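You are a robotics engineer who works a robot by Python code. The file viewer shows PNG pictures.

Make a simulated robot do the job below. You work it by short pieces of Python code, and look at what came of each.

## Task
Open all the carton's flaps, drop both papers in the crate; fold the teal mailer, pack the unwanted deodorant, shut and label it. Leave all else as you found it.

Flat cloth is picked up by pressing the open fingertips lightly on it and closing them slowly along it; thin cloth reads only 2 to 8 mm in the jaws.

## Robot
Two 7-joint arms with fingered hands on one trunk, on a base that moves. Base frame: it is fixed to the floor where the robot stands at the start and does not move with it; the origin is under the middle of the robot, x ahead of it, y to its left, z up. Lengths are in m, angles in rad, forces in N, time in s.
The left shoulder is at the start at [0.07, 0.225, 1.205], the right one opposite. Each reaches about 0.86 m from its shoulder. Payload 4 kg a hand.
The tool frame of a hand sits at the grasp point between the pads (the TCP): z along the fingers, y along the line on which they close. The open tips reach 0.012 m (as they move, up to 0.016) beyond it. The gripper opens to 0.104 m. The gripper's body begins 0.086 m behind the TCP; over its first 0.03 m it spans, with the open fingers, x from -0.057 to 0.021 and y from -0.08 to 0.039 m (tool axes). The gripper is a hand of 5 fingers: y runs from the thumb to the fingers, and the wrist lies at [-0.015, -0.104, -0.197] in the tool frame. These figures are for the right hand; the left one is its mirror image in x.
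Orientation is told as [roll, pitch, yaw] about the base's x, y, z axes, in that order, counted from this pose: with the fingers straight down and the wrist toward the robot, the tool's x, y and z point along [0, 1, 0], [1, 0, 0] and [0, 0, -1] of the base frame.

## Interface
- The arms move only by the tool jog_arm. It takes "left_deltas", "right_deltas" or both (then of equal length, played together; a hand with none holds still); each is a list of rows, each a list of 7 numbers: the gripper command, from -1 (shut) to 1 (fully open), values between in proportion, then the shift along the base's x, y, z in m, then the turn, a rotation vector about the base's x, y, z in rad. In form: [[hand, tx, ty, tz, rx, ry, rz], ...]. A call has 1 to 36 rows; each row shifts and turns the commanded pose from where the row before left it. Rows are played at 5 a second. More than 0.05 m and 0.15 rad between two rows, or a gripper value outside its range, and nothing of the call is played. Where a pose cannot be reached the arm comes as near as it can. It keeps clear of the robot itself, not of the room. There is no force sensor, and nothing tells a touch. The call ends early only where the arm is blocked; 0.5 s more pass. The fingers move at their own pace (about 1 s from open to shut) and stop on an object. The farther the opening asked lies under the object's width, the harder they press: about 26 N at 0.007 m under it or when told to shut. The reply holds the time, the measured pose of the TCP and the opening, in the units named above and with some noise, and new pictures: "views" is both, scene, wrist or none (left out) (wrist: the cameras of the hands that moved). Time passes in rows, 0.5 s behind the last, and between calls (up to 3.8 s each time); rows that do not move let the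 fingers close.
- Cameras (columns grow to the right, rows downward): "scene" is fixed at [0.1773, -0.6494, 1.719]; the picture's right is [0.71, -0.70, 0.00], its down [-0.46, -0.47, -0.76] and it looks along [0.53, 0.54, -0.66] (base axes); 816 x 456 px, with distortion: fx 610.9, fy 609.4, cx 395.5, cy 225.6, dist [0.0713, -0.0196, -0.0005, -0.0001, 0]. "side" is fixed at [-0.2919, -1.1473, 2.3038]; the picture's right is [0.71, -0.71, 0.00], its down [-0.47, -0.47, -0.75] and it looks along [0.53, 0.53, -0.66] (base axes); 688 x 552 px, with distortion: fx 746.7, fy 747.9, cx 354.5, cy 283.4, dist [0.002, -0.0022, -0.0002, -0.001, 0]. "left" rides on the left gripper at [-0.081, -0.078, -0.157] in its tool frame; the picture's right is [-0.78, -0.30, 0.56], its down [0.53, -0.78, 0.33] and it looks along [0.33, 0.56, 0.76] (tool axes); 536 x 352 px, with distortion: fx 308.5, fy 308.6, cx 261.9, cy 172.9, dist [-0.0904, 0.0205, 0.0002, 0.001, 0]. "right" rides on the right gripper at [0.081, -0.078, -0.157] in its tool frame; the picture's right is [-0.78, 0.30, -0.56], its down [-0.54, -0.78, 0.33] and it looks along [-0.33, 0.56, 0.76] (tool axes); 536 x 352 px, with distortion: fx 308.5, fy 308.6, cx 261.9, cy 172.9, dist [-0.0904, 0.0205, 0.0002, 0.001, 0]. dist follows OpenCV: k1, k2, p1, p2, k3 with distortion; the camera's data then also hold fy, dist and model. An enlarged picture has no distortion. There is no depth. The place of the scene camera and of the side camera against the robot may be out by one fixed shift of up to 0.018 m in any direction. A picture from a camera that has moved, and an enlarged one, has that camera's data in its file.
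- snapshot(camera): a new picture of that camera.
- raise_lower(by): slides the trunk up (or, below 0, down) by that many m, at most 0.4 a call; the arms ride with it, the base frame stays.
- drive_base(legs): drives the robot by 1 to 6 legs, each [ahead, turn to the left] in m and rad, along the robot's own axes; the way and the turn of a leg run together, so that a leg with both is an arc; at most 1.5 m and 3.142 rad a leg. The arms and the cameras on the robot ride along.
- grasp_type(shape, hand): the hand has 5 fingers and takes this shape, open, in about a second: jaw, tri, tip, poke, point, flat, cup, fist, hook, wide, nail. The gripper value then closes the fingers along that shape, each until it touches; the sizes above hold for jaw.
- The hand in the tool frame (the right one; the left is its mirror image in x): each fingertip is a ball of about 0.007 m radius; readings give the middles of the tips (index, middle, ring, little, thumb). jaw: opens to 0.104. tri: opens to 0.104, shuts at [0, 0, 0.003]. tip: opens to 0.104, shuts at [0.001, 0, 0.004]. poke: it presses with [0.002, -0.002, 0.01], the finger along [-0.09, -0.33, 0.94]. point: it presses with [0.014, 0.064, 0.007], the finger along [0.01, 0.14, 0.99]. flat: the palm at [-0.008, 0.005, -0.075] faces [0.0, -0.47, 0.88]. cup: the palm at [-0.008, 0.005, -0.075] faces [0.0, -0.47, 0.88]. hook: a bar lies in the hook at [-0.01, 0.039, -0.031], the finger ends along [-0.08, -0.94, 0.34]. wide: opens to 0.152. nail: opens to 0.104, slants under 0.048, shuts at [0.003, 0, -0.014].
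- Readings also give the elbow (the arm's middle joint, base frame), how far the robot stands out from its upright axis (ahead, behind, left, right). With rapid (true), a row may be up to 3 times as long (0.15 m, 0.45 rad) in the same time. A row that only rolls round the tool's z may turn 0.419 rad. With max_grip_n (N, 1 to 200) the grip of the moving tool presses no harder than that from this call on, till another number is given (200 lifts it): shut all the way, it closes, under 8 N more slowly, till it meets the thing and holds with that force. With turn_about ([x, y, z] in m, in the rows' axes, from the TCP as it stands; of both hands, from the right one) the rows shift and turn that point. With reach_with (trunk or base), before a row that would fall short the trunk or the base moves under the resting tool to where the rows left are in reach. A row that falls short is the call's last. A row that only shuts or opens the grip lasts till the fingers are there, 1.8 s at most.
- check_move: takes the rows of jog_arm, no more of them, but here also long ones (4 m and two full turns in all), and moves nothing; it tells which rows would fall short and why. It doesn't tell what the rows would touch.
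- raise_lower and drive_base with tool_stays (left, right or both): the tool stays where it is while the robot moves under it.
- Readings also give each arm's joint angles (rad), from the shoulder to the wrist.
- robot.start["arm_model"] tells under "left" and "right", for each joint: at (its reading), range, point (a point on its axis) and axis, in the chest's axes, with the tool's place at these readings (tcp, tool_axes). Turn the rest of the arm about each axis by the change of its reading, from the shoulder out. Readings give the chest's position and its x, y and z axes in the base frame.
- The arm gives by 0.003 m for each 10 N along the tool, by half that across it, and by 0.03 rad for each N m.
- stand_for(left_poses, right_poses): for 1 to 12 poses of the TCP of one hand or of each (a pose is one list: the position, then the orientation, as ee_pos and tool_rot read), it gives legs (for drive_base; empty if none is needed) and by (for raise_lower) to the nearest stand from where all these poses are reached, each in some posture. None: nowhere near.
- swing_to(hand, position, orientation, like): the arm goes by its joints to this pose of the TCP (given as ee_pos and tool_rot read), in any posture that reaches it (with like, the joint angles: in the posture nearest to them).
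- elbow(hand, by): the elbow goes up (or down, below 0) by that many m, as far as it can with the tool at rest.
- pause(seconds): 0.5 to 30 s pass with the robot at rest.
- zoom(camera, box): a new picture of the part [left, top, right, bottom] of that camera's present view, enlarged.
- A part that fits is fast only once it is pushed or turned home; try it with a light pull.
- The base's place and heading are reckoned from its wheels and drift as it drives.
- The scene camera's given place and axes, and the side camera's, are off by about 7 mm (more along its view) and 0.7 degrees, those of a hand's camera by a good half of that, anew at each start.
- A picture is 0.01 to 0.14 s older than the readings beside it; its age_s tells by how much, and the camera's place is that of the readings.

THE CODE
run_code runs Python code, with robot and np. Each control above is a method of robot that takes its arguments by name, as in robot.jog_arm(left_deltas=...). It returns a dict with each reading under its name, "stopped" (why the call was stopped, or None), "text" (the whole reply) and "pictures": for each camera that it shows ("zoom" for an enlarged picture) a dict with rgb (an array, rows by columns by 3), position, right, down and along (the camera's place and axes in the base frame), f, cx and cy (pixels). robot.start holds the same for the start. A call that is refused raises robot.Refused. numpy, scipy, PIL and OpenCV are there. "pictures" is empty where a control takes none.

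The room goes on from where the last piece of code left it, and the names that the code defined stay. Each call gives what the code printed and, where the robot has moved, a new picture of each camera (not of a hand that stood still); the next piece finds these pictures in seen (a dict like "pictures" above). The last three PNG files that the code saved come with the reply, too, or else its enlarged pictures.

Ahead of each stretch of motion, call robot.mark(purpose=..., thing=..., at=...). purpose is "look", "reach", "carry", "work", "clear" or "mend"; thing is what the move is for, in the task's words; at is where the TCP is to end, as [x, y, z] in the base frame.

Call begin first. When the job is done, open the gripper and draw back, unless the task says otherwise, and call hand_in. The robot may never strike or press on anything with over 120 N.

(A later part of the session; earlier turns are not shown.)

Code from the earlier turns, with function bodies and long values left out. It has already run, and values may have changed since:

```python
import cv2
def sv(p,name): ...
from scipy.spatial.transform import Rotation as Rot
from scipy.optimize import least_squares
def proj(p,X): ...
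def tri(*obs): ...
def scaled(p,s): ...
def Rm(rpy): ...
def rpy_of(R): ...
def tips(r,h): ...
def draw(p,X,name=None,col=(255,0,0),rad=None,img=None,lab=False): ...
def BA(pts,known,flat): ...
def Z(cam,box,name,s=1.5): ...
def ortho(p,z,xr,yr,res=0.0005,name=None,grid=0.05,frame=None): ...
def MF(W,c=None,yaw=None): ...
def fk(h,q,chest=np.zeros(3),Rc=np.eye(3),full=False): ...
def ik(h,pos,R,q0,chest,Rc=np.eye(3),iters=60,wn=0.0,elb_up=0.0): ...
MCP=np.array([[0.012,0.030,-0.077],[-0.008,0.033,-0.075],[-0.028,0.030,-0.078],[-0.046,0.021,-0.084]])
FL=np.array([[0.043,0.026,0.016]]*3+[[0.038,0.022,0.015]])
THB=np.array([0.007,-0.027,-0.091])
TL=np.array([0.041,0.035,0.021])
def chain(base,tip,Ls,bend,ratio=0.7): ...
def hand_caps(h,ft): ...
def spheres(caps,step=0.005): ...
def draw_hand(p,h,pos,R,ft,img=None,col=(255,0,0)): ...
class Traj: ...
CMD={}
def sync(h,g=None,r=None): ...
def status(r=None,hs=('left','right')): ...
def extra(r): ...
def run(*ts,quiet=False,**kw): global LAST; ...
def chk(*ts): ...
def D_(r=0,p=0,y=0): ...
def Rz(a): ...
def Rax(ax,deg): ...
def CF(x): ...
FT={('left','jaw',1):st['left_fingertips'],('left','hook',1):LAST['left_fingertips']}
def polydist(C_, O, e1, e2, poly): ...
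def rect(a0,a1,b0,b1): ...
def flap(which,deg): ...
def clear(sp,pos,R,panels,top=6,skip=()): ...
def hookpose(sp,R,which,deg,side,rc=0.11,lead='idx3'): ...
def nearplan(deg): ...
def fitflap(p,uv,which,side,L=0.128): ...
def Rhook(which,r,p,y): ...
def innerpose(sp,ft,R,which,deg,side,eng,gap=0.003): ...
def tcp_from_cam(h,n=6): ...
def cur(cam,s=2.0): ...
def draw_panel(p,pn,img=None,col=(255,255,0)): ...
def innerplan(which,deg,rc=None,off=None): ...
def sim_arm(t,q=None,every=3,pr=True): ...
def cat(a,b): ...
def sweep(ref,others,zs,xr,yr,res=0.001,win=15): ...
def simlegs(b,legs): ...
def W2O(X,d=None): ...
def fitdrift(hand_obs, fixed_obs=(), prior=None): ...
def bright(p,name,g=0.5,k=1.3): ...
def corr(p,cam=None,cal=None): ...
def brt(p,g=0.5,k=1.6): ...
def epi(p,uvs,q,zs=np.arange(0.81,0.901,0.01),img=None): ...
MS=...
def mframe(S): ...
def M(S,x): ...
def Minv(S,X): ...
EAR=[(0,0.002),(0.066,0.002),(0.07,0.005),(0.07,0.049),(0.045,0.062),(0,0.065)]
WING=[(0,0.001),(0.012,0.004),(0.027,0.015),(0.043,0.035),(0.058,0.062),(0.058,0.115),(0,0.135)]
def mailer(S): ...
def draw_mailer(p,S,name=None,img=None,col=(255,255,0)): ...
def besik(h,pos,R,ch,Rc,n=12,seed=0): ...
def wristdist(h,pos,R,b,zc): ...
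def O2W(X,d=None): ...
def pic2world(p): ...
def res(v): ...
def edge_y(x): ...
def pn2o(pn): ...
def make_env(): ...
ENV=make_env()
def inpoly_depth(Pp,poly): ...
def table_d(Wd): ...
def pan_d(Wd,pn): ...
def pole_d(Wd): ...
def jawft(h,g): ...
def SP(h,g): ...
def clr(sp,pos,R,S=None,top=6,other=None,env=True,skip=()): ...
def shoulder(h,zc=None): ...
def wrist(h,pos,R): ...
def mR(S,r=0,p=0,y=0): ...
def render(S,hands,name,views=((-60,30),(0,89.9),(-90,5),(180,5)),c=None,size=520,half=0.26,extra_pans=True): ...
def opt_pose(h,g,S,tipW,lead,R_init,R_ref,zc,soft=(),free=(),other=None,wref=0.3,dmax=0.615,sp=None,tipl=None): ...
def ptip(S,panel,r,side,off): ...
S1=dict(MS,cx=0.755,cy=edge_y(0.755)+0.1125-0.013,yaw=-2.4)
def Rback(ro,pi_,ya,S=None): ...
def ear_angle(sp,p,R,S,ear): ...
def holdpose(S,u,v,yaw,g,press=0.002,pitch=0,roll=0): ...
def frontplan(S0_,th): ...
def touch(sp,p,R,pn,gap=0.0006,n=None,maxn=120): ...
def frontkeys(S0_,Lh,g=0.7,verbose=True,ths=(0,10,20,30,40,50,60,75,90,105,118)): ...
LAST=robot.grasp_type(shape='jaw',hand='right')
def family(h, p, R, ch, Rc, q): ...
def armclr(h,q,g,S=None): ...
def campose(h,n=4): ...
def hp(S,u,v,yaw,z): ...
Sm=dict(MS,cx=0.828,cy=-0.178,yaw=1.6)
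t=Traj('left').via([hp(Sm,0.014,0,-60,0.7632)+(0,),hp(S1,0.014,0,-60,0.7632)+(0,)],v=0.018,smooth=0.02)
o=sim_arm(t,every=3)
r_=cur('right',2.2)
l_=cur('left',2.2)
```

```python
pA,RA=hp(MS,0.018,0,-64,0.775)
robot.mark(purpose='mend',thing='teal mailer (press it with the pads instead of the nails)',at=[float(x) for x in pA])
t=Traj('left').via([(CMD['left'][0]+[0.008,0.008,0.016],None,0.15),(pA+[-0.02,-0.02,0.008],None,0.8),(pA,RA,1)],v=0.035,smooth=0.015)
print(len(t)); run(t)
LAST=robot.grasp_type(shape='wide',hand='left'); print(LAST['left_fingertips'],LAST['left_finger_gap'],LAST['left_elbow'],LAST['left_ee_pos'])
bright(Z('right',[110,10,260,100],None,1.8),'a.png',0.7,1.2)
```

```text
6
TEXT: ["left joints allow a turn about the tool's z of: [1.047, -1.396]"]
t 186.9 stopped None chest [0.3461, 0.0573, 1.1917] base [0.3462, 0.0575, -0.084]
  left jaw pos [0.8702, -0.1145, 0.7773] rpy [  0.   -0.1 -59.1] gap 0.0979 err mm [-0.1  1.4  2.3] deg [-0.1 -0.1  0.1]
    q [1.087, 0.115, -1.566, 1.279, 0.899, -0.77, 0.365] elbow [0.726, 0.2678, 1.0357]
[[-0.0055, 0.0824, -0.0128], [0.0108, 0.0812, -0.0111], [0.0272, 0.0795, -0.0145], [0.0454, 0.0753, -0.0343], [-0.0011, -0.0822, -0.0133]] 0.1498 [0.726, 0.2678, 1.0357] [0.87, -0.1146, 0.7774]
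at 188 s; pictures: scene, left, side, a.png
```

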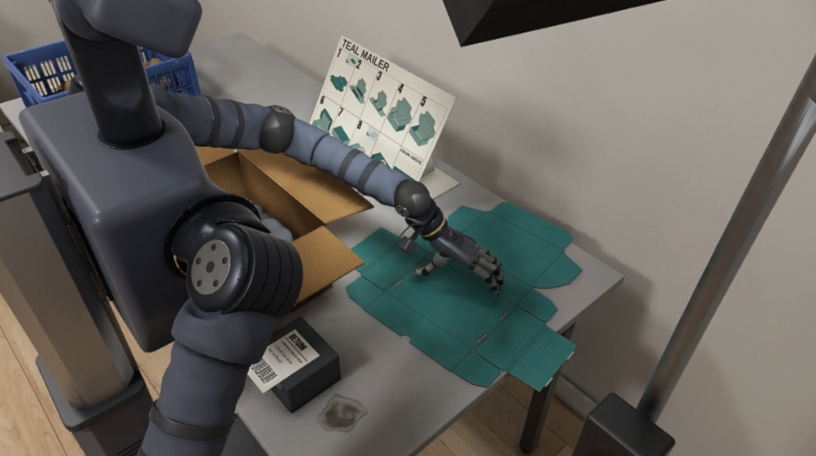

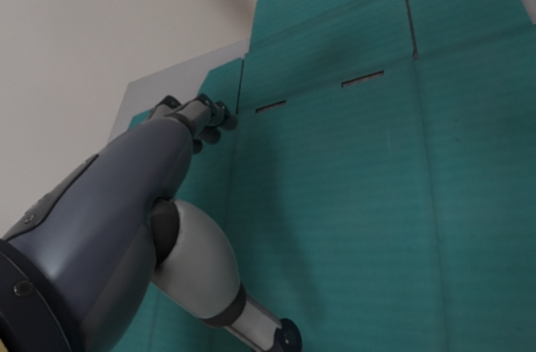

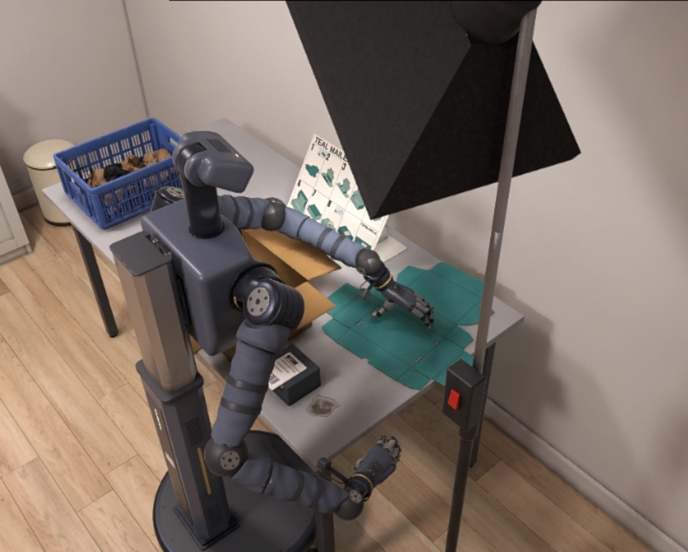

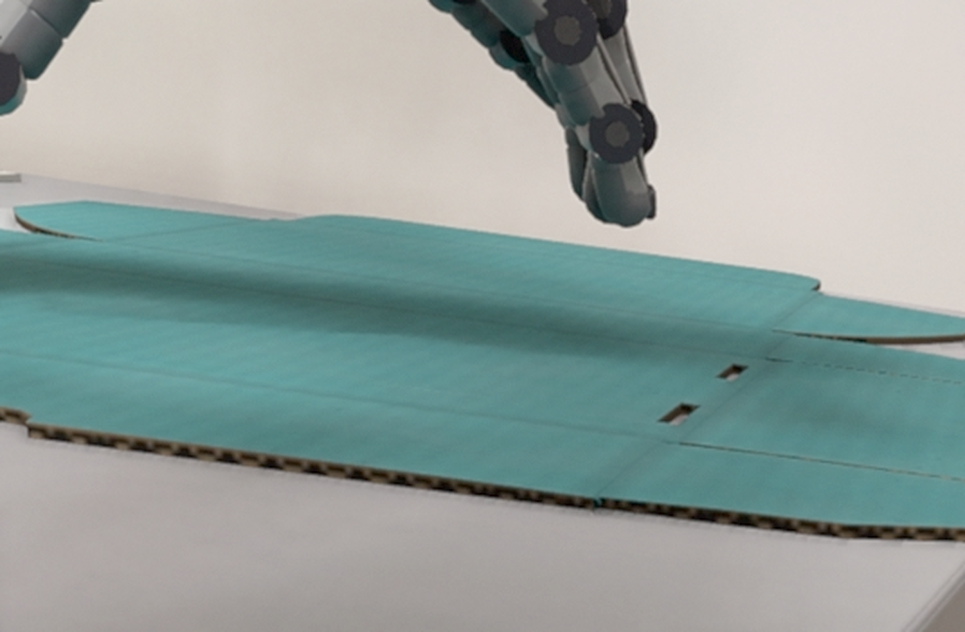

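```python
def env_clr(h,q,ch,Rc,ru=0.05,rf=0.042):
    p,R,pt,ax=fk(h,q,ch,Rc,True)
    A=np.vstack([np.linspace(pt[1],pt[3],12),np.linspace(pt[3],pt[5],12)]); r=np.r_[np.full(12,ru),np.linspace(ru,rf,12)]
    return min((round((pan_d(A,pn)[0]-r).min()*1000),k) for k,pn in ENV.items())
ch=np.array(LAST['chest position']); Rc=np.array(LAST['chest axes']).T
pE,RE=hp(S1,0.018,0,-64,0.7435)
q,e1,e2,el=ik('left',pE,RE,np.array([1.0,-0.126,-1.62,1.258,0.672,-0.862,0.586]),ch,Rc); print(q,el,env_clr('left',q,ch,Rc),np.linalg.norm(wrist('left',pE,RE)-shoulder('left',1.19)))
for i,qq,el in family('left',pE,RE,ch,Rc,q)[::2]:
    if abs(i)<12: print(i,qq.round(2),el.round(3),env_clr('left',qq,ch,Rc))
```

```text
[ 0.9904 -0.1369 -1.6463  1.174   0.7569 -0.7668  0.4523] [0.6985 0.1885 1.0127] (15, 'flapFar') 0.5547787506900633
-8 [ 0.37 -0.4  -0.69  1.17  0.15 -1.09 -0.33] [0.544 0.125 0.918] (-49, 'flapR')
-6 [ 0.5  -0.28 -0.92  1.17  0.31 -1.05 -0.13] [0.584 0.155 0.923] (-44, 'cartR')
-4 [ 0.65 -0.2  -1.16  1.17  0.47 -0.98  0.07] [0.627 0.177 0.942] (-31, 'cartR')
-2 [ 0.82 -0.15 -1.4   1.17  0.62 -0.88  0.26] [0.666 0.189 0.973] (-13, 'flapFar')
1 [ 1.08 -0.15 -1.77  1.17  0.82 -0.7   0.55] [0.711 0.184 1.035] (29, 'flapFar')
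3 [ 1.24 -0.2  -2.01  1.17  0.92 -0.56  0.75] [0.726 0.167 1.081] (54, 'flapR')
5 [ 1.39 -0.29 -2.24  1.17  0.98 -0.41  0.97] [0.729 0.14  1.124] (58, 'flapR')
7 [ 1.51 -0.4  -2.44  1.17  0.97 -0.28  1.24] [0.719 0.111 1.157] (60, 'flapR')
at 188 s; pictures: none, as the robot has not moved
```

```python
LAST=robot.elbow(hand='left',by=0.08); print(LAST['left_elbow'],LAST['stopped'])
p0,R0_=hp(MS,0.018,0,-64,0.7425)
Sm=dict(MS,cx=0.838,cy=-0.165,yaw=2.2)
robot.mark(purpose='work',thing='teal mailer (slide the blank to the table edge)',at=[float(x) for x in hp(S1,0.018,0,-64,0.7425)[0]])
t=Traj('left').to(p0+[0,0,0.008],v=0.02,n=2).to(p0,n=2).hold(1).via([hp(Sm,0.018,0,-64,0.7425)+(1,)],v=0.015)
run(t); print(LAST['left_fingertips'])
draw_mailer(Z('scene',[280,200,600,456],None,1.4),Sm,'c.png'); bright(Z('right',[90,10,260,110],None,1.8),'a.png',0.7,1.2)
```

```text
[0.7538, 0.2443, 1.1221] None
TEXT: ["left joints allow a turn about the tool's z of: [0.0, -1.047]"]
t 196.7 stopped None chest [0.3453, 0.0567, 1.1899] base [0.3462, 0.0575, -0.084]
  left wide pos [0.8567, -0.1646, 0.7453] rpy [  0.1  -0.4 -61.6] gap 0.1511 err mm [ 0.7 -0.3  2.8] deg [-0.3 -0.2  0.2]
    q [1.199, -0.07, -1.864, 1.075, 1.054, -0.555, 0.457] elbow [0.7339, 0.2069, 1.0664]
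[[-0.0058, 0.0825, -0.0146], [0.0109, 0.0829, -0.0128], [0.0271, 0.083, -0.017], [0.0459, 0.078, -0.0382], [-0.0014, -0.0843, -0.0152]]
at 198 s; pictures: scene, left, side, c.png, a.png
```

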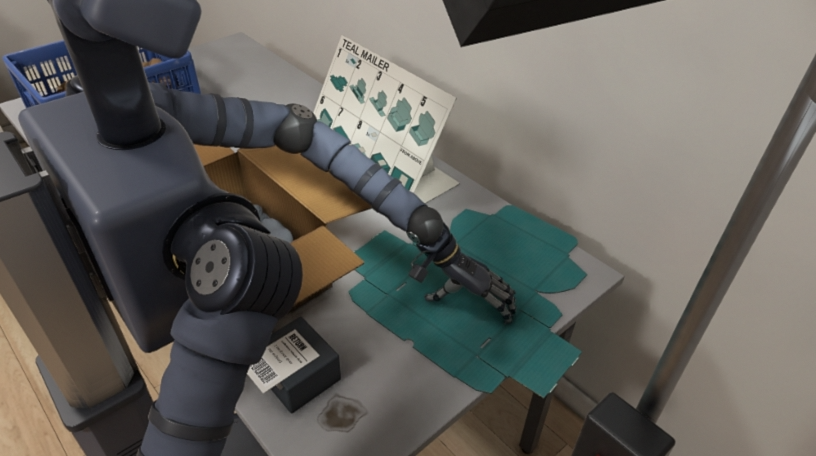

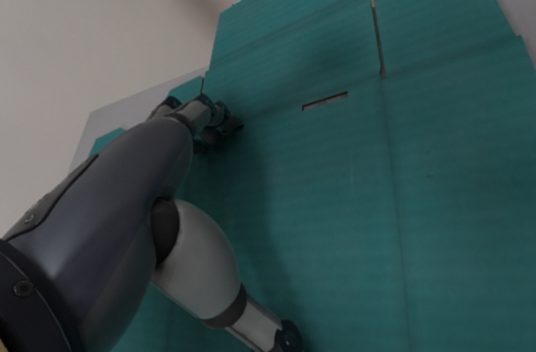

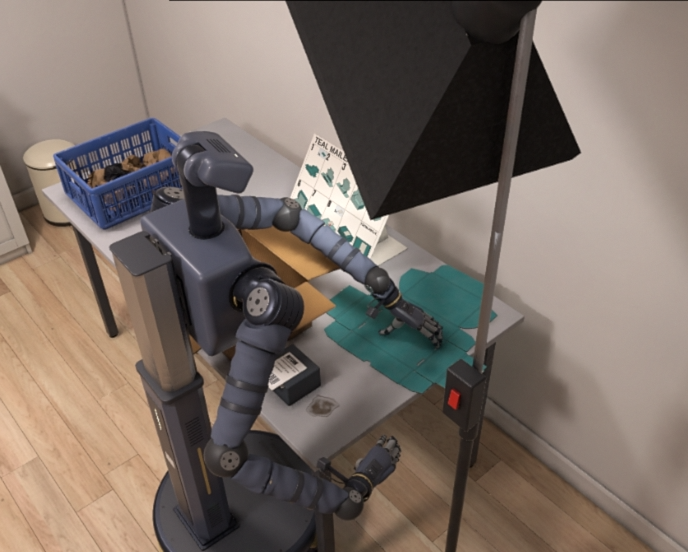

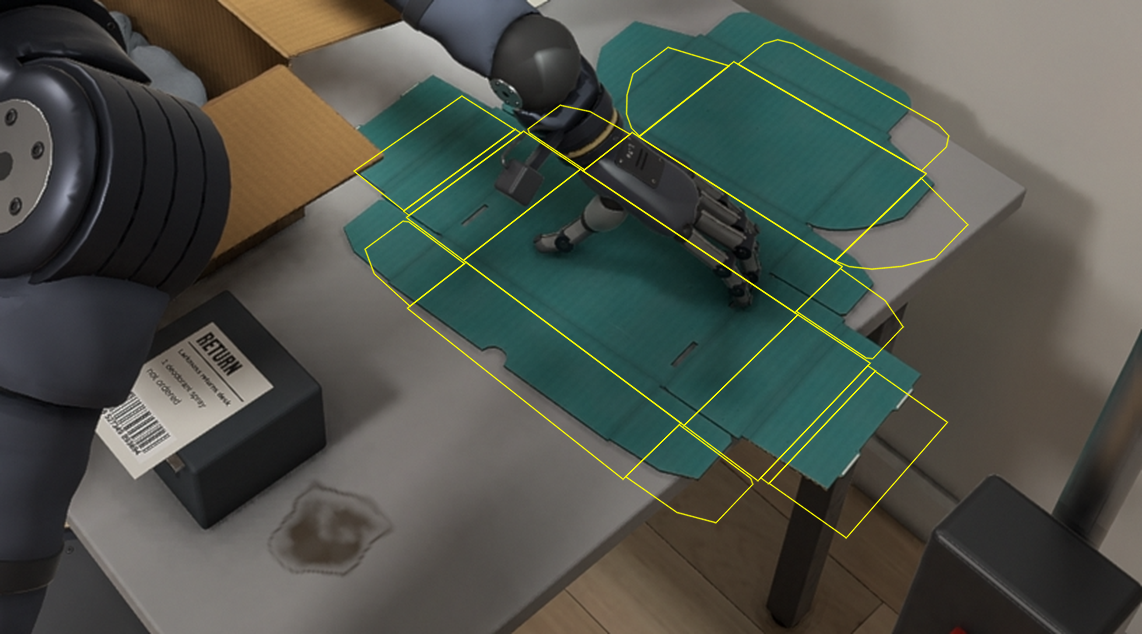

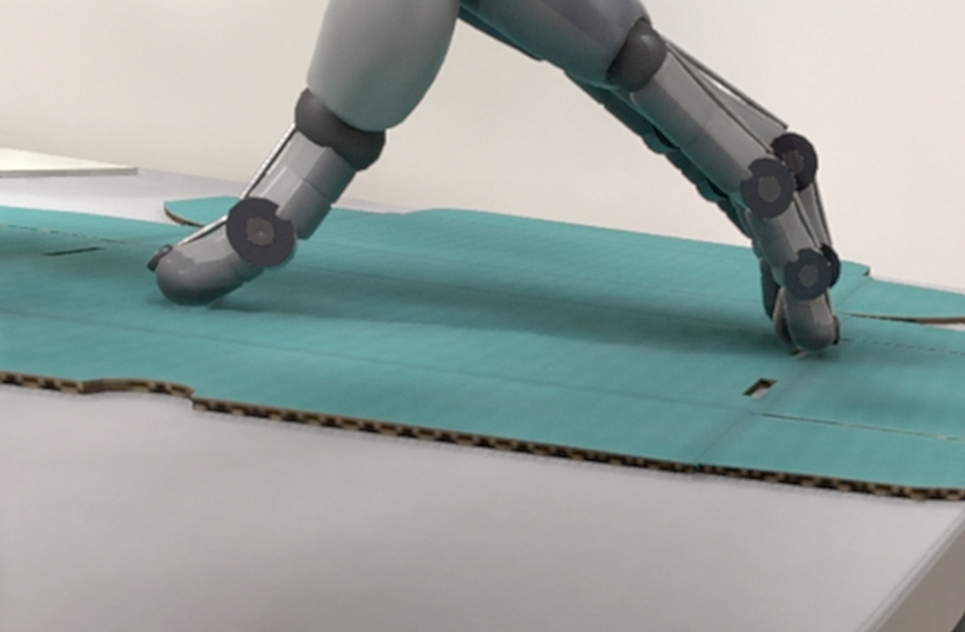

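```python
from scipy.optimize import minimize
from scipy import ndimage as ndi
def tealmask(p):
    im=cv2.GaussianBlur(p['rgb'],(0,0),1.0).astype(float); r,g,b=im[...,0],im[...,1],im[...,2]
    s=(g-r)/(g+r+8)
    return s,(s>0.17)&(g>b*0.85)&(g>22)
def outline_pts(S,step=0.008,keys=None):
    P_=[];N_=[]
    for k,(O,e1,e2,poly) in mailer(S).items():
        if keys and k not in keys: continue
        poly=np.array(poly,float)
        for a,b in zip(poly,np.roll(poly,-1,0)):
            n=max(1,int(np.linalg.norm(b-a)/step)) if False else 6
            for f in (np.arange(n)+0.5)/n: x=a+f*(b-a); P_.append(O+x[0]*e1+x[1]*e2)
    return np.array(P_)
def silh(p,S):
    m=np.zeros(p['rgb'].shape[:2],np.uint8)
    for O,e1,e2,poly in mailer(S).values():
        V=np.array([O+a*e1+b*e2 for a,b in poly]); V=np.vstack([np.linspace(a,b,4,endpoint=False) for a,b in zip(V,np.roll(V,-1,0))])
        uv=np.array([proj(p,x) for x in V]); cv2.fillPoly(m,[(np.clip(uv,-3000,3000)*8).round().astype(np.int32)],1,shift=3)
    return m
def fitS(ps,S,keys,iters=3,tol=(14,8,4),verbose=True):
    # silhouette fit: model outline points -> nearest teal boundary (robust)
    S=dict(S); sc=np.array([0.001 if k in('cx','cy','z') else 0.5 for k in keys]); DT=[]
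    for p in ps:
        s,m=tealmask(p); m=ndi.binary_opening(m,iterations=1); m=ndi.binary_closing(m,iterations=2,border_value=0)|m
        DT.append(ndi.distance_transform_edt(~m)-ndi.distance_transform_edt(m))
    for tl in tol:
        X0=outline_pts(S); sel=[]
        for p in ps:
            m=cv2.morphologyEx(silh(p,S),cv2.MORPH_CLOSE,np.ones((9,9),np.uint8)); din=ndi.distance_transform_edt(m); uv=np.array([proj(p,x) for x in X0]); H,W=m.shape
            ok=(uv[:,0]>4)&(uv[:,0]<W-5)&(uv[:,1]>4)&(uv[:,1]<H-5)&(((X0-p['position'])@np.array(p['along']))>0.03); idx=np.where(ok)[0]
            sel.append(idx[din[uv[idx,1].round().astype(int),uv[idx,0].round().astype(int)]<2.5])
        def res(x):
            X=outline_pts({**S,**{k:S[k]+a*b for k,a,b in zip(keys,x,sc)}}); out=[]
            for p,D,idx in zip(ps,DT,sel):
                uv=np.array([proj(p,y) for y in X[idx]]); out.append(ndi.map_coordinates(D,[uv[:,1],uv[:,0]],order=1,mode='nearest'))
            return np.r_[np.concatenate(out),0.02*x]
        r=least_squares(res,np.zeros(len(keys)),loss='cauchy',f_scale=tl/2,diff_step=None,x_scale=1.0,jac='2-point',max_nfev=25)
        S={**S,**{k:float(S[k]+a*b) for k,a,b in zip(keys,r.x,sc)}}
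    if verbose: print({k:round(S[k],4) for k in keys},'inliers',int((np.abs(r.fun)<2.5).sum()),'of',len(r.fun))
    return S
sc_=Z('scene',[280,170,620,456],None,1.2); sd_=Z('side',[300,240,520,420],None,1.0)
MS=fitS([sc_,sd_],dict(MS,cx=0.849,cy=-0.13,yaw=4.5),['cx','cy','yaw'])
draw_mailer(sc_,MS,'a.png'); draw_mailer(cur('left',2),MS,'b.png'); draw_mailer(Z('right',[0,10,400,150],None,1.6),MS,'c.png')
```

```text
Traceback (most recent call last):
  File "code82", line 45, in <module>
    MS=fitS([sc_,sd_],dict(MS,cx=0.849,cy=-0.13,yaw=4.5),['cx','cy','yaw'])
  File "code82", line 33, in fitS
    ok=(uv[:,0]>4)&(uv[:,0]<W-5)&(uv[:,1]>4)&(uv[:,1]<H-5)&(((X0-p['position'])@np.array(p['along']))>0.03); idx=np.where(ok)[0]
                                  ~~^^^^^
IndexError: index 1 is out of bounds for axis 1 with size 1
at 203 s; pictures: 208_zoom.png, 209_zoom.png
```

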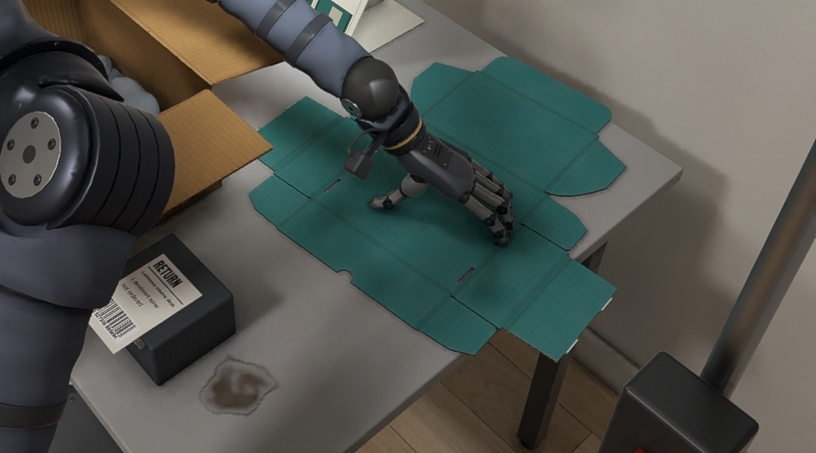

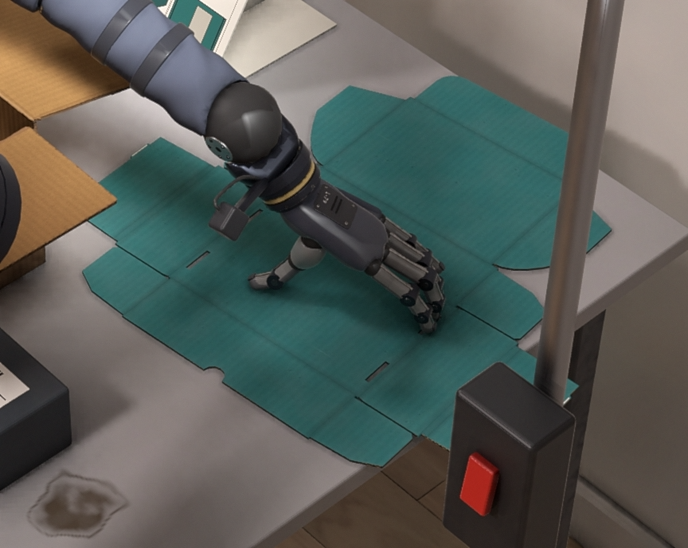

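```python
print(FT.keys() if isinstance(FT,dict) else type(FT))
def silh(p,S):
    m=np.zeros(p['rgb'].shape[:2],np.uint8)
    for O,e1,e2,poly in mailer(S).values():
        V=np.array([O+a*e1+b*e2 for a,b in poly]); V=np.vstack([np.linspace(a,b,4,endpoint=False) for a,b in zip(V,np.roll(V,-1,0))])
        uv=proj(p,V); cv2.fillPoly(m,[(np.clip(uv,-3000,3000)*8).round().astype(np.int32)],1,shift=3)
    return m
def fitS(ps,S,keys,tol=(14,8,4),verbose=True):
    S=dict(S); sc=np.array([0.001 if k in('cx','cy','z') else 0.5 for k in keys]); DT=[]
    for p in ps:
        s,m=tealmask(p); m=ndi.binary_opening(m,iterations=1); m=ndi.binary_closing(m,iterations=2,border_value=0)|m
        DT.append(ndi.gaussian_filter(ndi.distance_transform_edt(~m)-ndi.distance_transform_edt(m),0.8))
    for tl in tol:
        X0=outline_pts(S); sel=[]
        for p in ps:
            m=cv2.morphologyEx(silh(p,S),cv2.MORPH_CLOSE,np.ones((9,9),np.uint8)); din=ndi.distance_transform_edt(m); uv=proj(p,X0); H,W=m.shape
            ok=(uv[:,0]>4)&(uv[:,0]<W-5)&(uv[:,1]>4)&(uv[:,1]<H-5)&(((X0-p['position'])@np.array(p['along']))>0.03); idx=np.where(ok)[0]
            sel.append(idx[din[uv[idx,1].round().astype(int),uv[idx,0].round().astype(int)]<2.5])
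        def res(x):
            X=outline_pts({**S,**{k:S[k]+a*b for k,a,b in zip(keys,x,sc)}}); out=[]
            for p,D,idx in zip(ps,DT,sel):
                uv=proj(p,X[idx]); out.append(ndi.map_coordinates(D,[uv[:,1],uv[:,0]],order=1,mode='nearest'))
            return np.r_[np.concatenate(out),0.02*x]
        r=least_squares(res,np.zeros(len(keys)),loss='cauchy',f_scale=tl/2,max_nfev=25)
        S={**S,**{k:float(S[k]+a*b) for k,a,b in zip(keys,r.x,sc)}}
    if verbose: print({k:round(S[k],4) for k in keys},'inliers',int((np.abs(r.fun)<2.5).sum()),'of',len(r.fun))
    return S
MS=fitS([sc_,sd_],dict(MS,cx=0.849,cy=-0.13,yaw=4.5),['cx','cy','yaw'])
draw_mailer(sc_,MS,'a.png'); draw_mailer(cur('left',2),MS,'b.png'); draw_mailer(Z('right',[0,10,400,150],None,1.6),MS,'c.png')
```

```text
dict_keys([('left', 'jaw', 1), ('left', 'hook', 1), ('right', 'hook', 1)])
{'cx': 0.8499, 'cy': -0.1314, 'yaw': 4.4472} inliers 375 of 466
at 207 s; pictures: a.png, b.png, c.png
```

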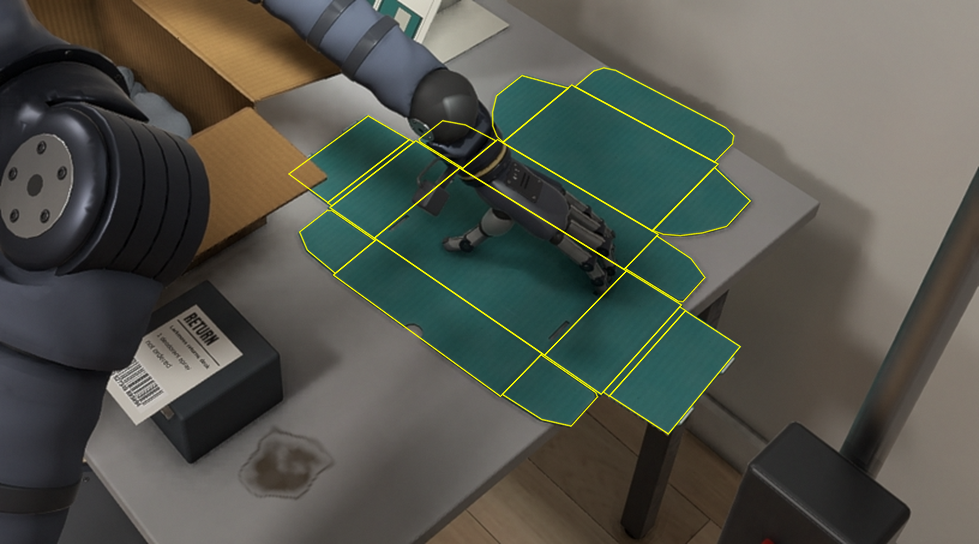

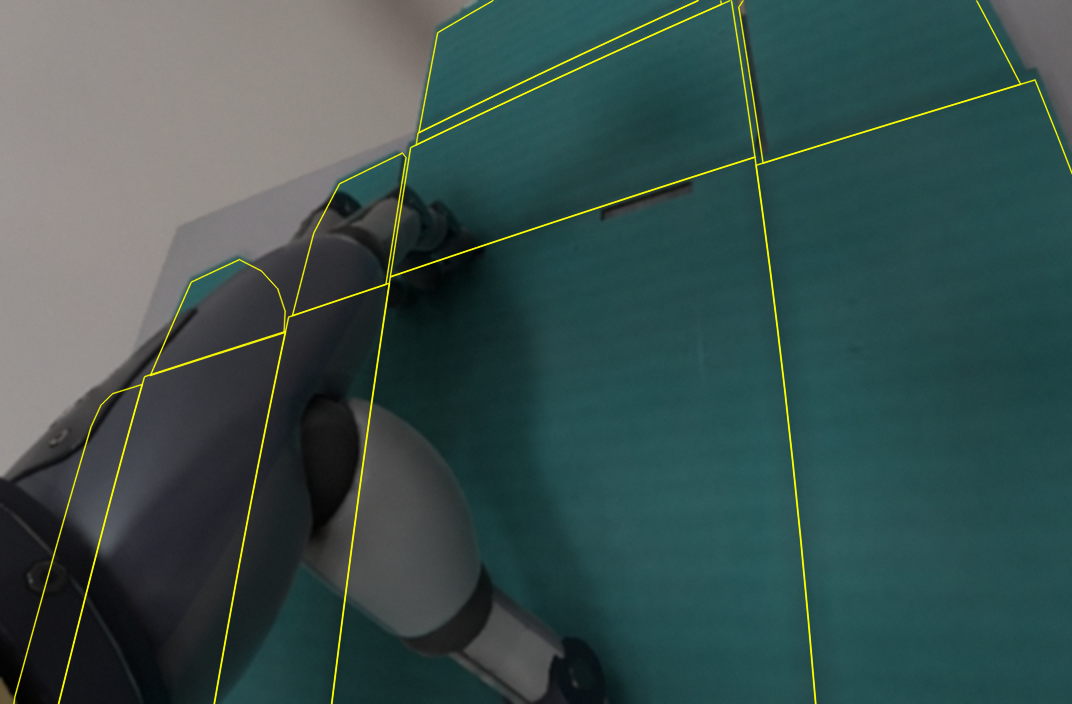

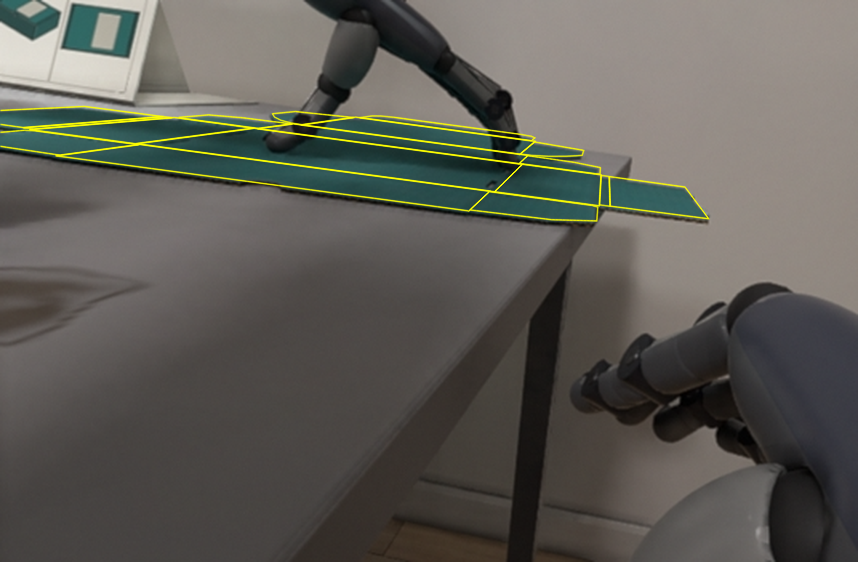

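```python
def relpose(h,S,p=None,R=None):
    c,Rb=mframe(S); p=CMD[h][0] if p is None else p; R=CMD[h][1] if R is None else R
    return Rb.T@(p-c),Rb.T@R
def atS(S,rel): c,Rb=mframe(S); return c+Rb@rel[0],Rb@rel[1]
rp,rR=relpose('left',MS); rp[2]=0.7385-MS['z']; rel=(rp,rR@Rot.from_rotvec([np.radians(0.5),0,0]).as_matrix()); print(rp,np.degrees(rpy_of(atS(MS,rel)[1])))
ft=np.array(LAST['left_fingertips']); print((atS(MS,rel)[0]+ft@atS(MS,rel)[1].T).round(4))
```

```text
[ 0.0035 -0.0333 -0.0125] [  0.    0.5 -61.8]
[[ 0.8899 -0.2399  0.7524]
 [ 0.9048 -0.2323  0.7506]
 [ 0.9192 -0.2248  0.7548]
 [ 0.9335 -0.2117  0.776 ]
 [ 0.815  -0.0908  0.7544]]
at 207 s; pictures: none, as the robot has not moved
```

```python
rel=(rp,rR@Rot.from_rotvec([np.radians(-0.5),0,0]).as_matrix())
print((atS(MS,rel)[0]+ft@atS(MS,rel)[1].T).round(4))
Sm=dict(MS,cx=0.828,cy=-0.178,yaw=1.6)
t=Traj('left').to(*atS(MS,rel),n=1).hold(1).via([atS(Sm,rel)+(1,)],v=0.013)
run(t); print(LAST['left_fingertips'])
sc_=Z('scene',[280,170,620,456],None,1.2); sd_=Z('side',[300,240,520,420],None,1.0)
MS=fitS([sc_,sd_],Sm,['cx','cy','yaw'],tol=(30,14,8,4))
draw_mailer(sc_,MS,'a.png'); bright(Z('right',[90,10,260,110],None,1.8),'b.png',0.7,1.2)
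```

```text
[[ 0.8898 -0.2396  0.7538]
 [ 0.9047 -0.2321  0.752 ]
 [ 0.919  -0.2245  0.7562]
 [ 0.9331 -0.2111  0.7774]
 [ 0.8149 -0.0906  0.753 ]]
TEXT: ["left joints allow a turn about the tool's z of: [0.175, -0.698]"]
t 213.3 stopped None chest [0.3443, 0.0575, 1.192] base [0.3462, 0.0575, -0.084]
  left wide pos [0.8334, -0.2109, 0.744] rpy [  0.2  -1.  -64.6] gap 0.1519 err mm [1.  0.3 5.5] deg [-0.4 -0.4  0. ]
    q [1.044, -0.183, -1.642, 0.951, 0.944, -0.656, 0.272] elbow [0.7053, 0.1752, 1.0279]
[[-0.0056, 0.0819, -0.0151], [0.0113, 0.0827, -0.0133], [0.0271, 0.083, -0.017], [0.0459, 0.078, -0.0382], [0.0003, -0.0852, -0.0172]]
{'cx': 0.8332, 'cy': -0.1769, 'yaw': 1.1478} inliers 373 of 474
at 216 s; pictures: scene, left, side, a.png, b.png
```

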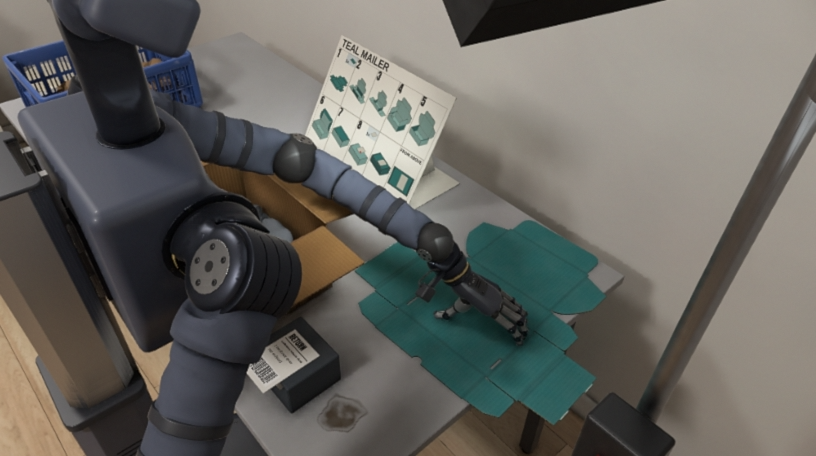

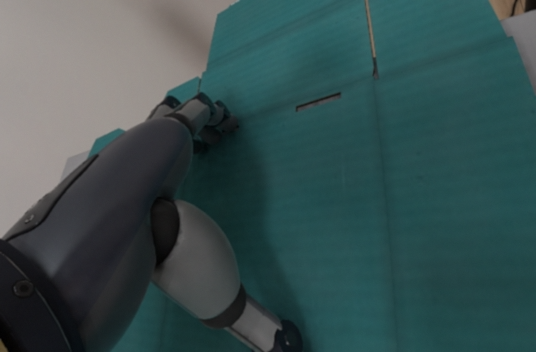

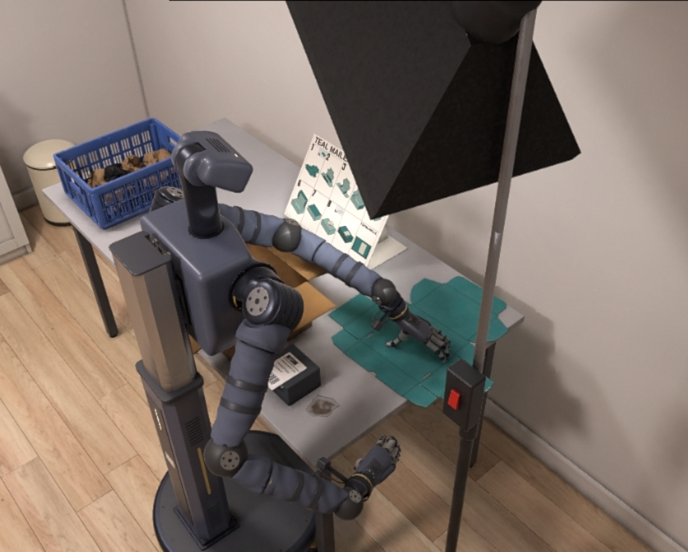

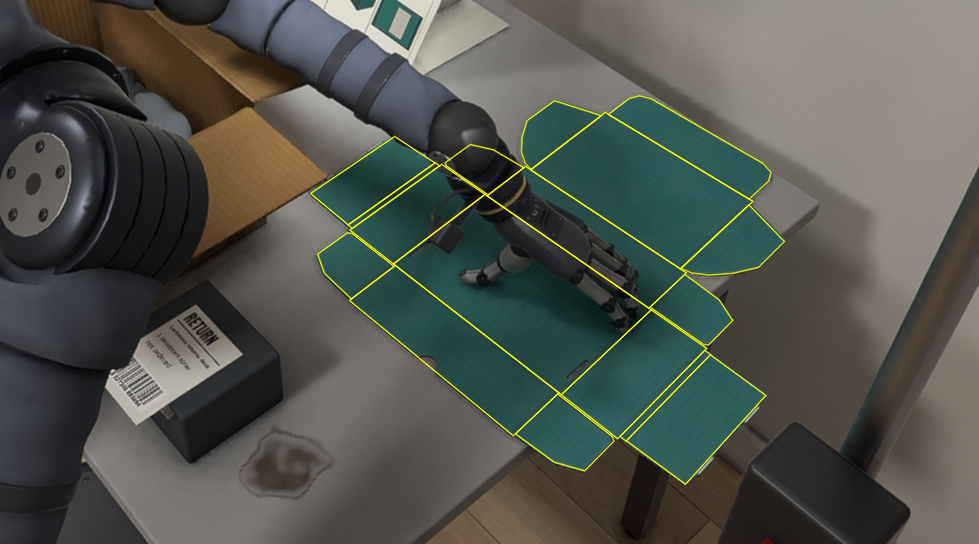

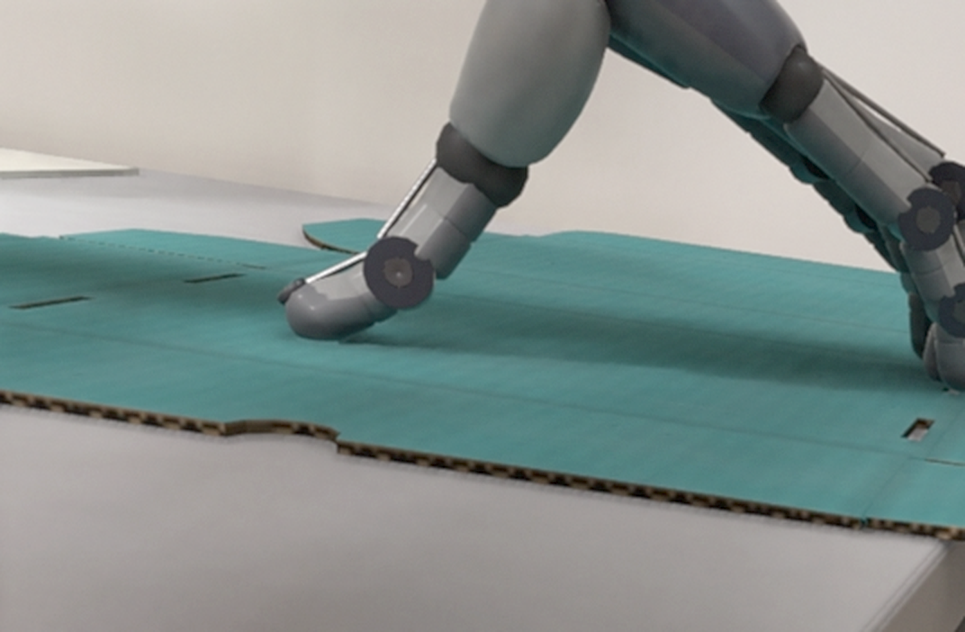

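```python
rel=relpose('left',MS); ch=np.array(LAST['chest position'])
pE,RE=atS(S1,rel); pE=pE+mframe(S1)[1]@[-0.002,0,0.0003]
q,e1,e2,el=ik('left',pE,RE,np.array(LAST['left_joint angles']),ch,Rc); print(q,el,env_clr('left',q,ch,Rc))
for i,qq,el in family('left',pE,RE,ch,Rc,q):
    if abs(i)<4: print(i,qq.round(2),el.round(3),env_clr('left',qq,ch,Rc))
Sm=dict(MS,cx=0.80,cy=-0.20,yaw=-1.0)
t=Traj('left').via([atS(Sm,rel)+(1,),(pE,RE,1)],v=0.014,smooth=0.015)
run(t); print(LAST['left_fingertips'],env_clr('left',np.array(LAST['left_joint angles']),np.array(LAST['chest position']),Rc))
sc_=Z('scene',[280,170,620,456],None,1.2); sd_=Z('side',[300,260,520,450],None,1.0)
MS=fitS([sc_,sd_],S1,['cx','cy','yaw'],tol=(30,14,8,4))
draw_mailer(sc_,MS,'a.png'); draw_mailer(cur('right',2.2),MS,'b.png'); draw_mailer(cur('left',2),MS,'c.png')
```

```text
[ 0.9963 -0.2414 -1.7073  1.077   0.7754 -0.7212  0.4714] [0.6872 0.1559 1.0182] (21, 'cartF')
-3 [ 0.74 -0.25 -1.34  1.08  0.55 -0.88  0.19] [0.64  0.157 0.964] (-18, 'cartR')
-2 [ 0.83 -0.24 -1.46  1.08  0.63 -0.83  0.28] [0.658 0.159 0.98 ] (-6, 'cartR')
-1 [ 0.91 -0.24 -1.58  1.08  0.7  -0.78  0.38] [0.674 0.159 0.998] (7, 'cartR')
1 [ 1.08 -0.26 -1.83  1.08  0.84 -0.66  0.57] [0.698 0.15  1.039] (36, 'cartF')
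2 [ 1.16 -0.28 -1.95  1.08  0.91 -0.59  0.66] [0.705 0.142 1.061] (46, 'flapR')
3 [ 1.24 -0.32 -2.07  1.08  0.96 -0.52  0.76] [0.71  0.132 1.083] (51, 'flapR')
TEXT: ["left joints allow a turn about the tool's z of: [0.524, -0.349]"]
t 222.5 stopped None chest [0.3443, 0.0586, 1.1914] base [0.3462, 0.0575, -0.084]
  left wide pos [0.7509, -0.2448, 0.7446] rpy [  0.1  -0.7 -68.2] gap 0.152 err mm [0.8 0.4 5.8] deg [-0.2 -0.2  0. ]
    q [0.942, -0.23, -1.616, 1.101, 0.716, -0.778, 0.419] elbow [0.6783, 0.1612, 1.0042]
[[-0.006, 0.0833, -0.0134], [0.0117, 0.0838, -0.0147], [0.0271, 0.083, -0.017], [0.0459, 0.078, -0.0382], [0.0003, -0.0852, -0.0172]] (12, 'flapFar')
{'cx': 0.7643, 'cy': -0.2123, 'yaw': -3.8615} inliers 365 of 466
at 226 s; pictures: scene, left, side, a.png, b.png, c.png
```

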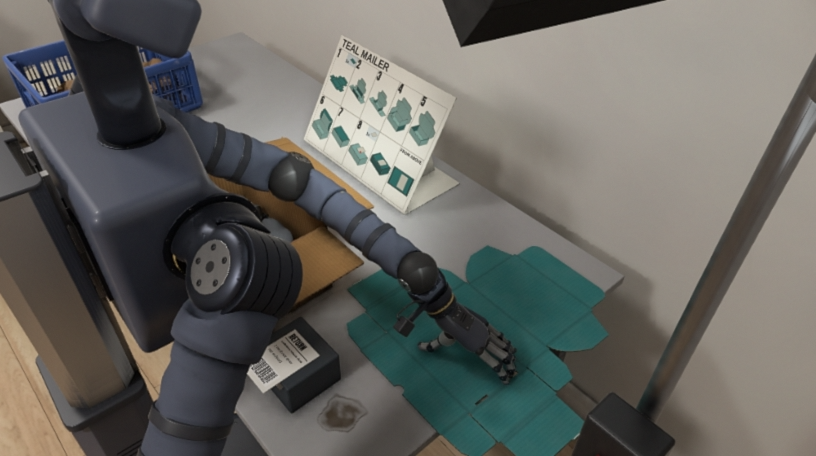

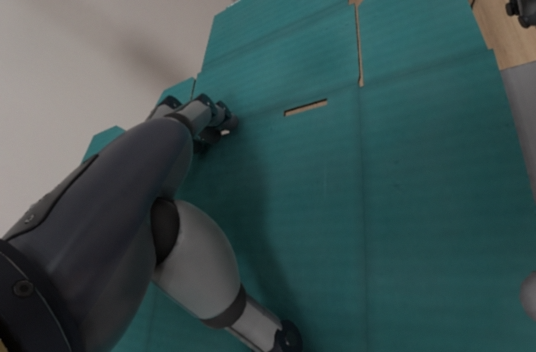

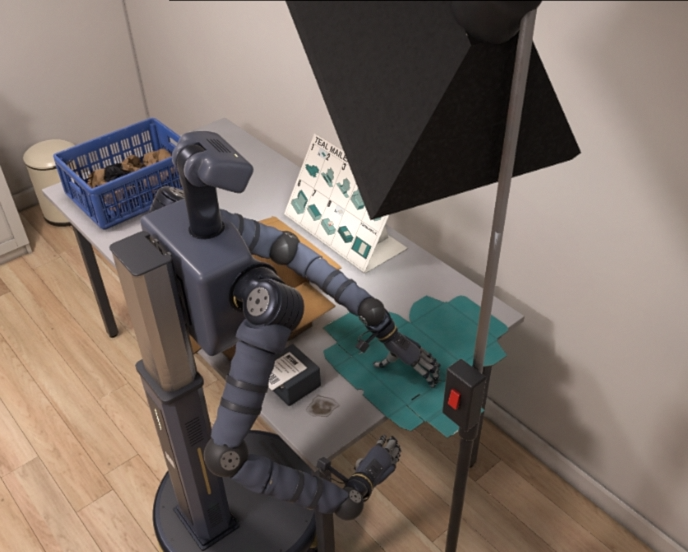

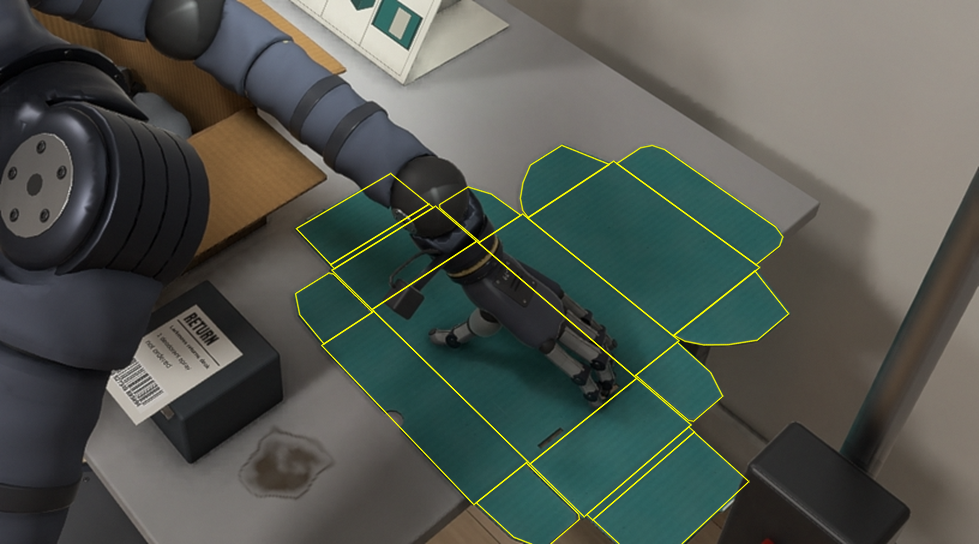

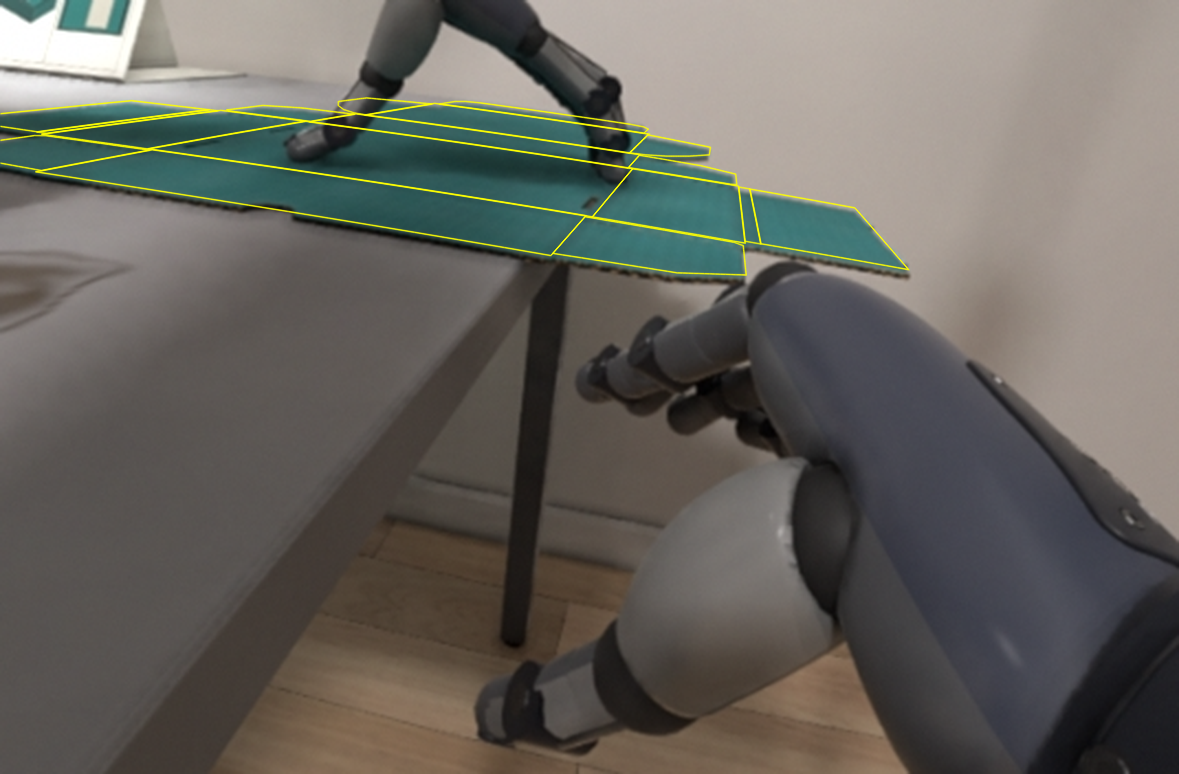

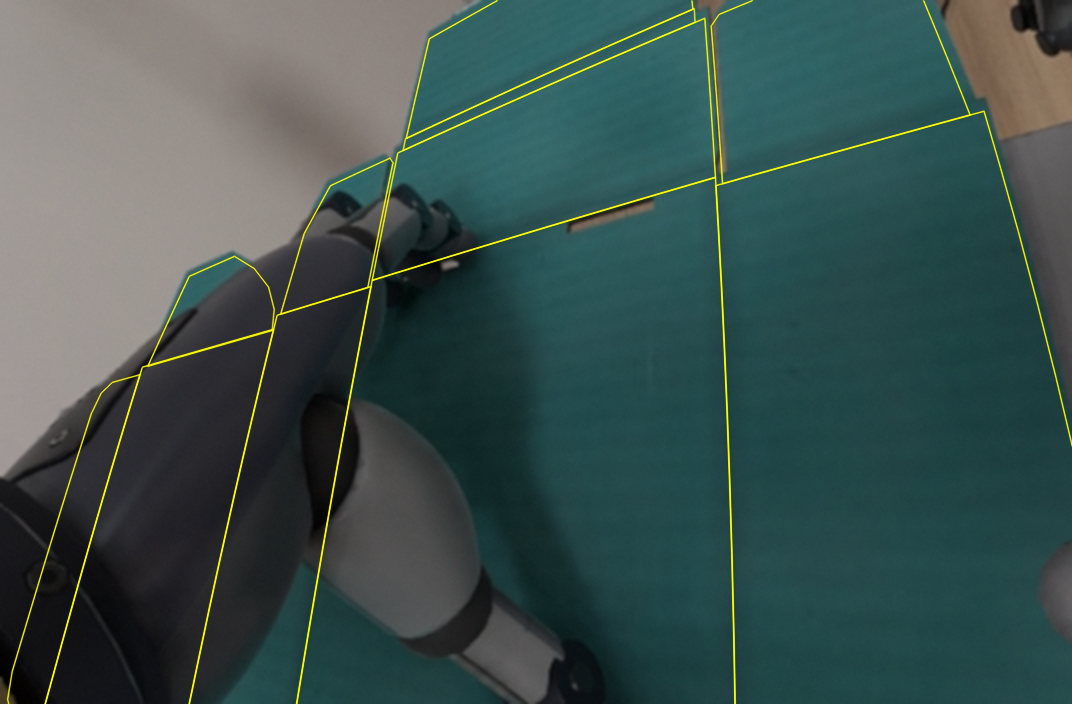

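```python
print(MCP,FL,THB,TL,EAR,WING)
l_=cur('left',2); r_=Z('right',[0,20,430,170],None,1.6)
MS=fitS([sc_,l_,r_],dict(MS,z=0.7515),['cx','cy','yaw'],tol=(10,6,4))
_hc=hand_caps if '_hc' not in globals() else _hc
def hand_caps2(h,ft):
    caps=_hc(h,ft); out=list(caps)
    for n,a,b,r in caps:
        if n in('idx3','mid3','ring3','lit3','th3'):
            d=(b-a)/np.linalg.norm(b-a); o=np.cross(d,[1,0,0])*(-1 if n=='th3' else 1); o/=np.linalg.norm(o)
            c=b+d*0.0055+o*0.0075; out.append((n[:-1]+'N',c-[0.003,0,0],c+[0.003,0,0],0.0011))
    return out
def SPf(h,ft): return spheres(hand_caps2(h,ft))
def SPr(h): return SPf(h,LAST[h+'_fingertips'])
def HP(h): return (SPr(h),np.array(LAST[h+'_ee_pos']),Rm(LAST[h+'_tool_rot']))
print([(n,a.round(4)) for n,a,b,r in hand_caps2('left',jawft('left',0)) if n.endswith('N')])
Lh=HP('left')
for th in (100,105,110,115): print(th,clr(*Lh,dict(MS,F=th),4,skip=('base','table','R','B','eBR')))
def draw_sp(p,H,img=None):
    im=p['rgb'].copy() if img is None else img; (C_,r_,n_),pos,R=H; Wd=pos+C_@R.T; uv=proj(p,Wd); dz=(Wd-p['position'])@p['along']
    for (u,v),r,z,n in zip(uv,r_,dz,n_):
        if z>0.03 and abs(u)<4000 and abs(v)<4000 and n not in('cam','wrist','collar'): cv2.circle(im,(int(u),int(v)),int(p['f']*r/z),(255,80,80),1,cv2.LINE_AA)
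    return im
rr=cur('right',2.2)
draw_mailer(rr,MS,'a.png',img=draw_sp(rr,HP('right'),draw_sp(rr,Lh))); draw_mailer(l_,MS,'b.png',img=draw_sp(l_,Lh))
```

```text
[[ 0.012  0.03  -0.077]
 [-0.008  0.033 -0.075]
 [-0.028  0.03  -0.078]
 [-0.046  0.021 -0.084]] [[0.043 0.026 0.016]
 [0.043 0.026 0.016]
 [0.043 0.026 0.016]
 [0.038 0.022 0.015]] [ 0.007 -0.027 -0.091] [0.041 0.035 0.021] [(0, 0.002), (0.066, 0.002), (0.07, 0.005), (0.07, 0.049), (0.045, 0.062), (0, 0.065)] [(0, 0.001), (0.012, 0.004), (0.027, 0.015), (0.043, 0.035), (0.058, 0.062), (0.058, 0.115), (0, 0.135)]
{'cx': 0.7633, 'cy': -0.2129, 'yaw': -3.8497} inliers 237 of 527
[('idxN', array([-0.0086,  0.0371,  0.0118])), ('midN', array([0.0082, 0.036 , 0.0128])), ('ringN', array([0.0245, 0.0369, 0.0088])), ('litN', array([ 0.0393,  0.0381, -0.0074])), ('thN', array([-0.001 , -0.0402,  0.0092]))]
100 3.5 F th1+ | 7.0 F th2+ | 10.0 F th3+ | 18.5 F thN+
105 -1.8 F th1+ | 1.7 F th2+ | 7.2 F th3+ | 17.5 F thN+
110 -7.2 F th1+ | -3.7 F th2+ | 4.3 F th3+ | 16.3 F thN+
115 -12.7 F th1+ | -9.2 F th2+ | 1.2 F th3+ | 15.0 F thN+
at 232 s; pictures: a.png, b.png
```

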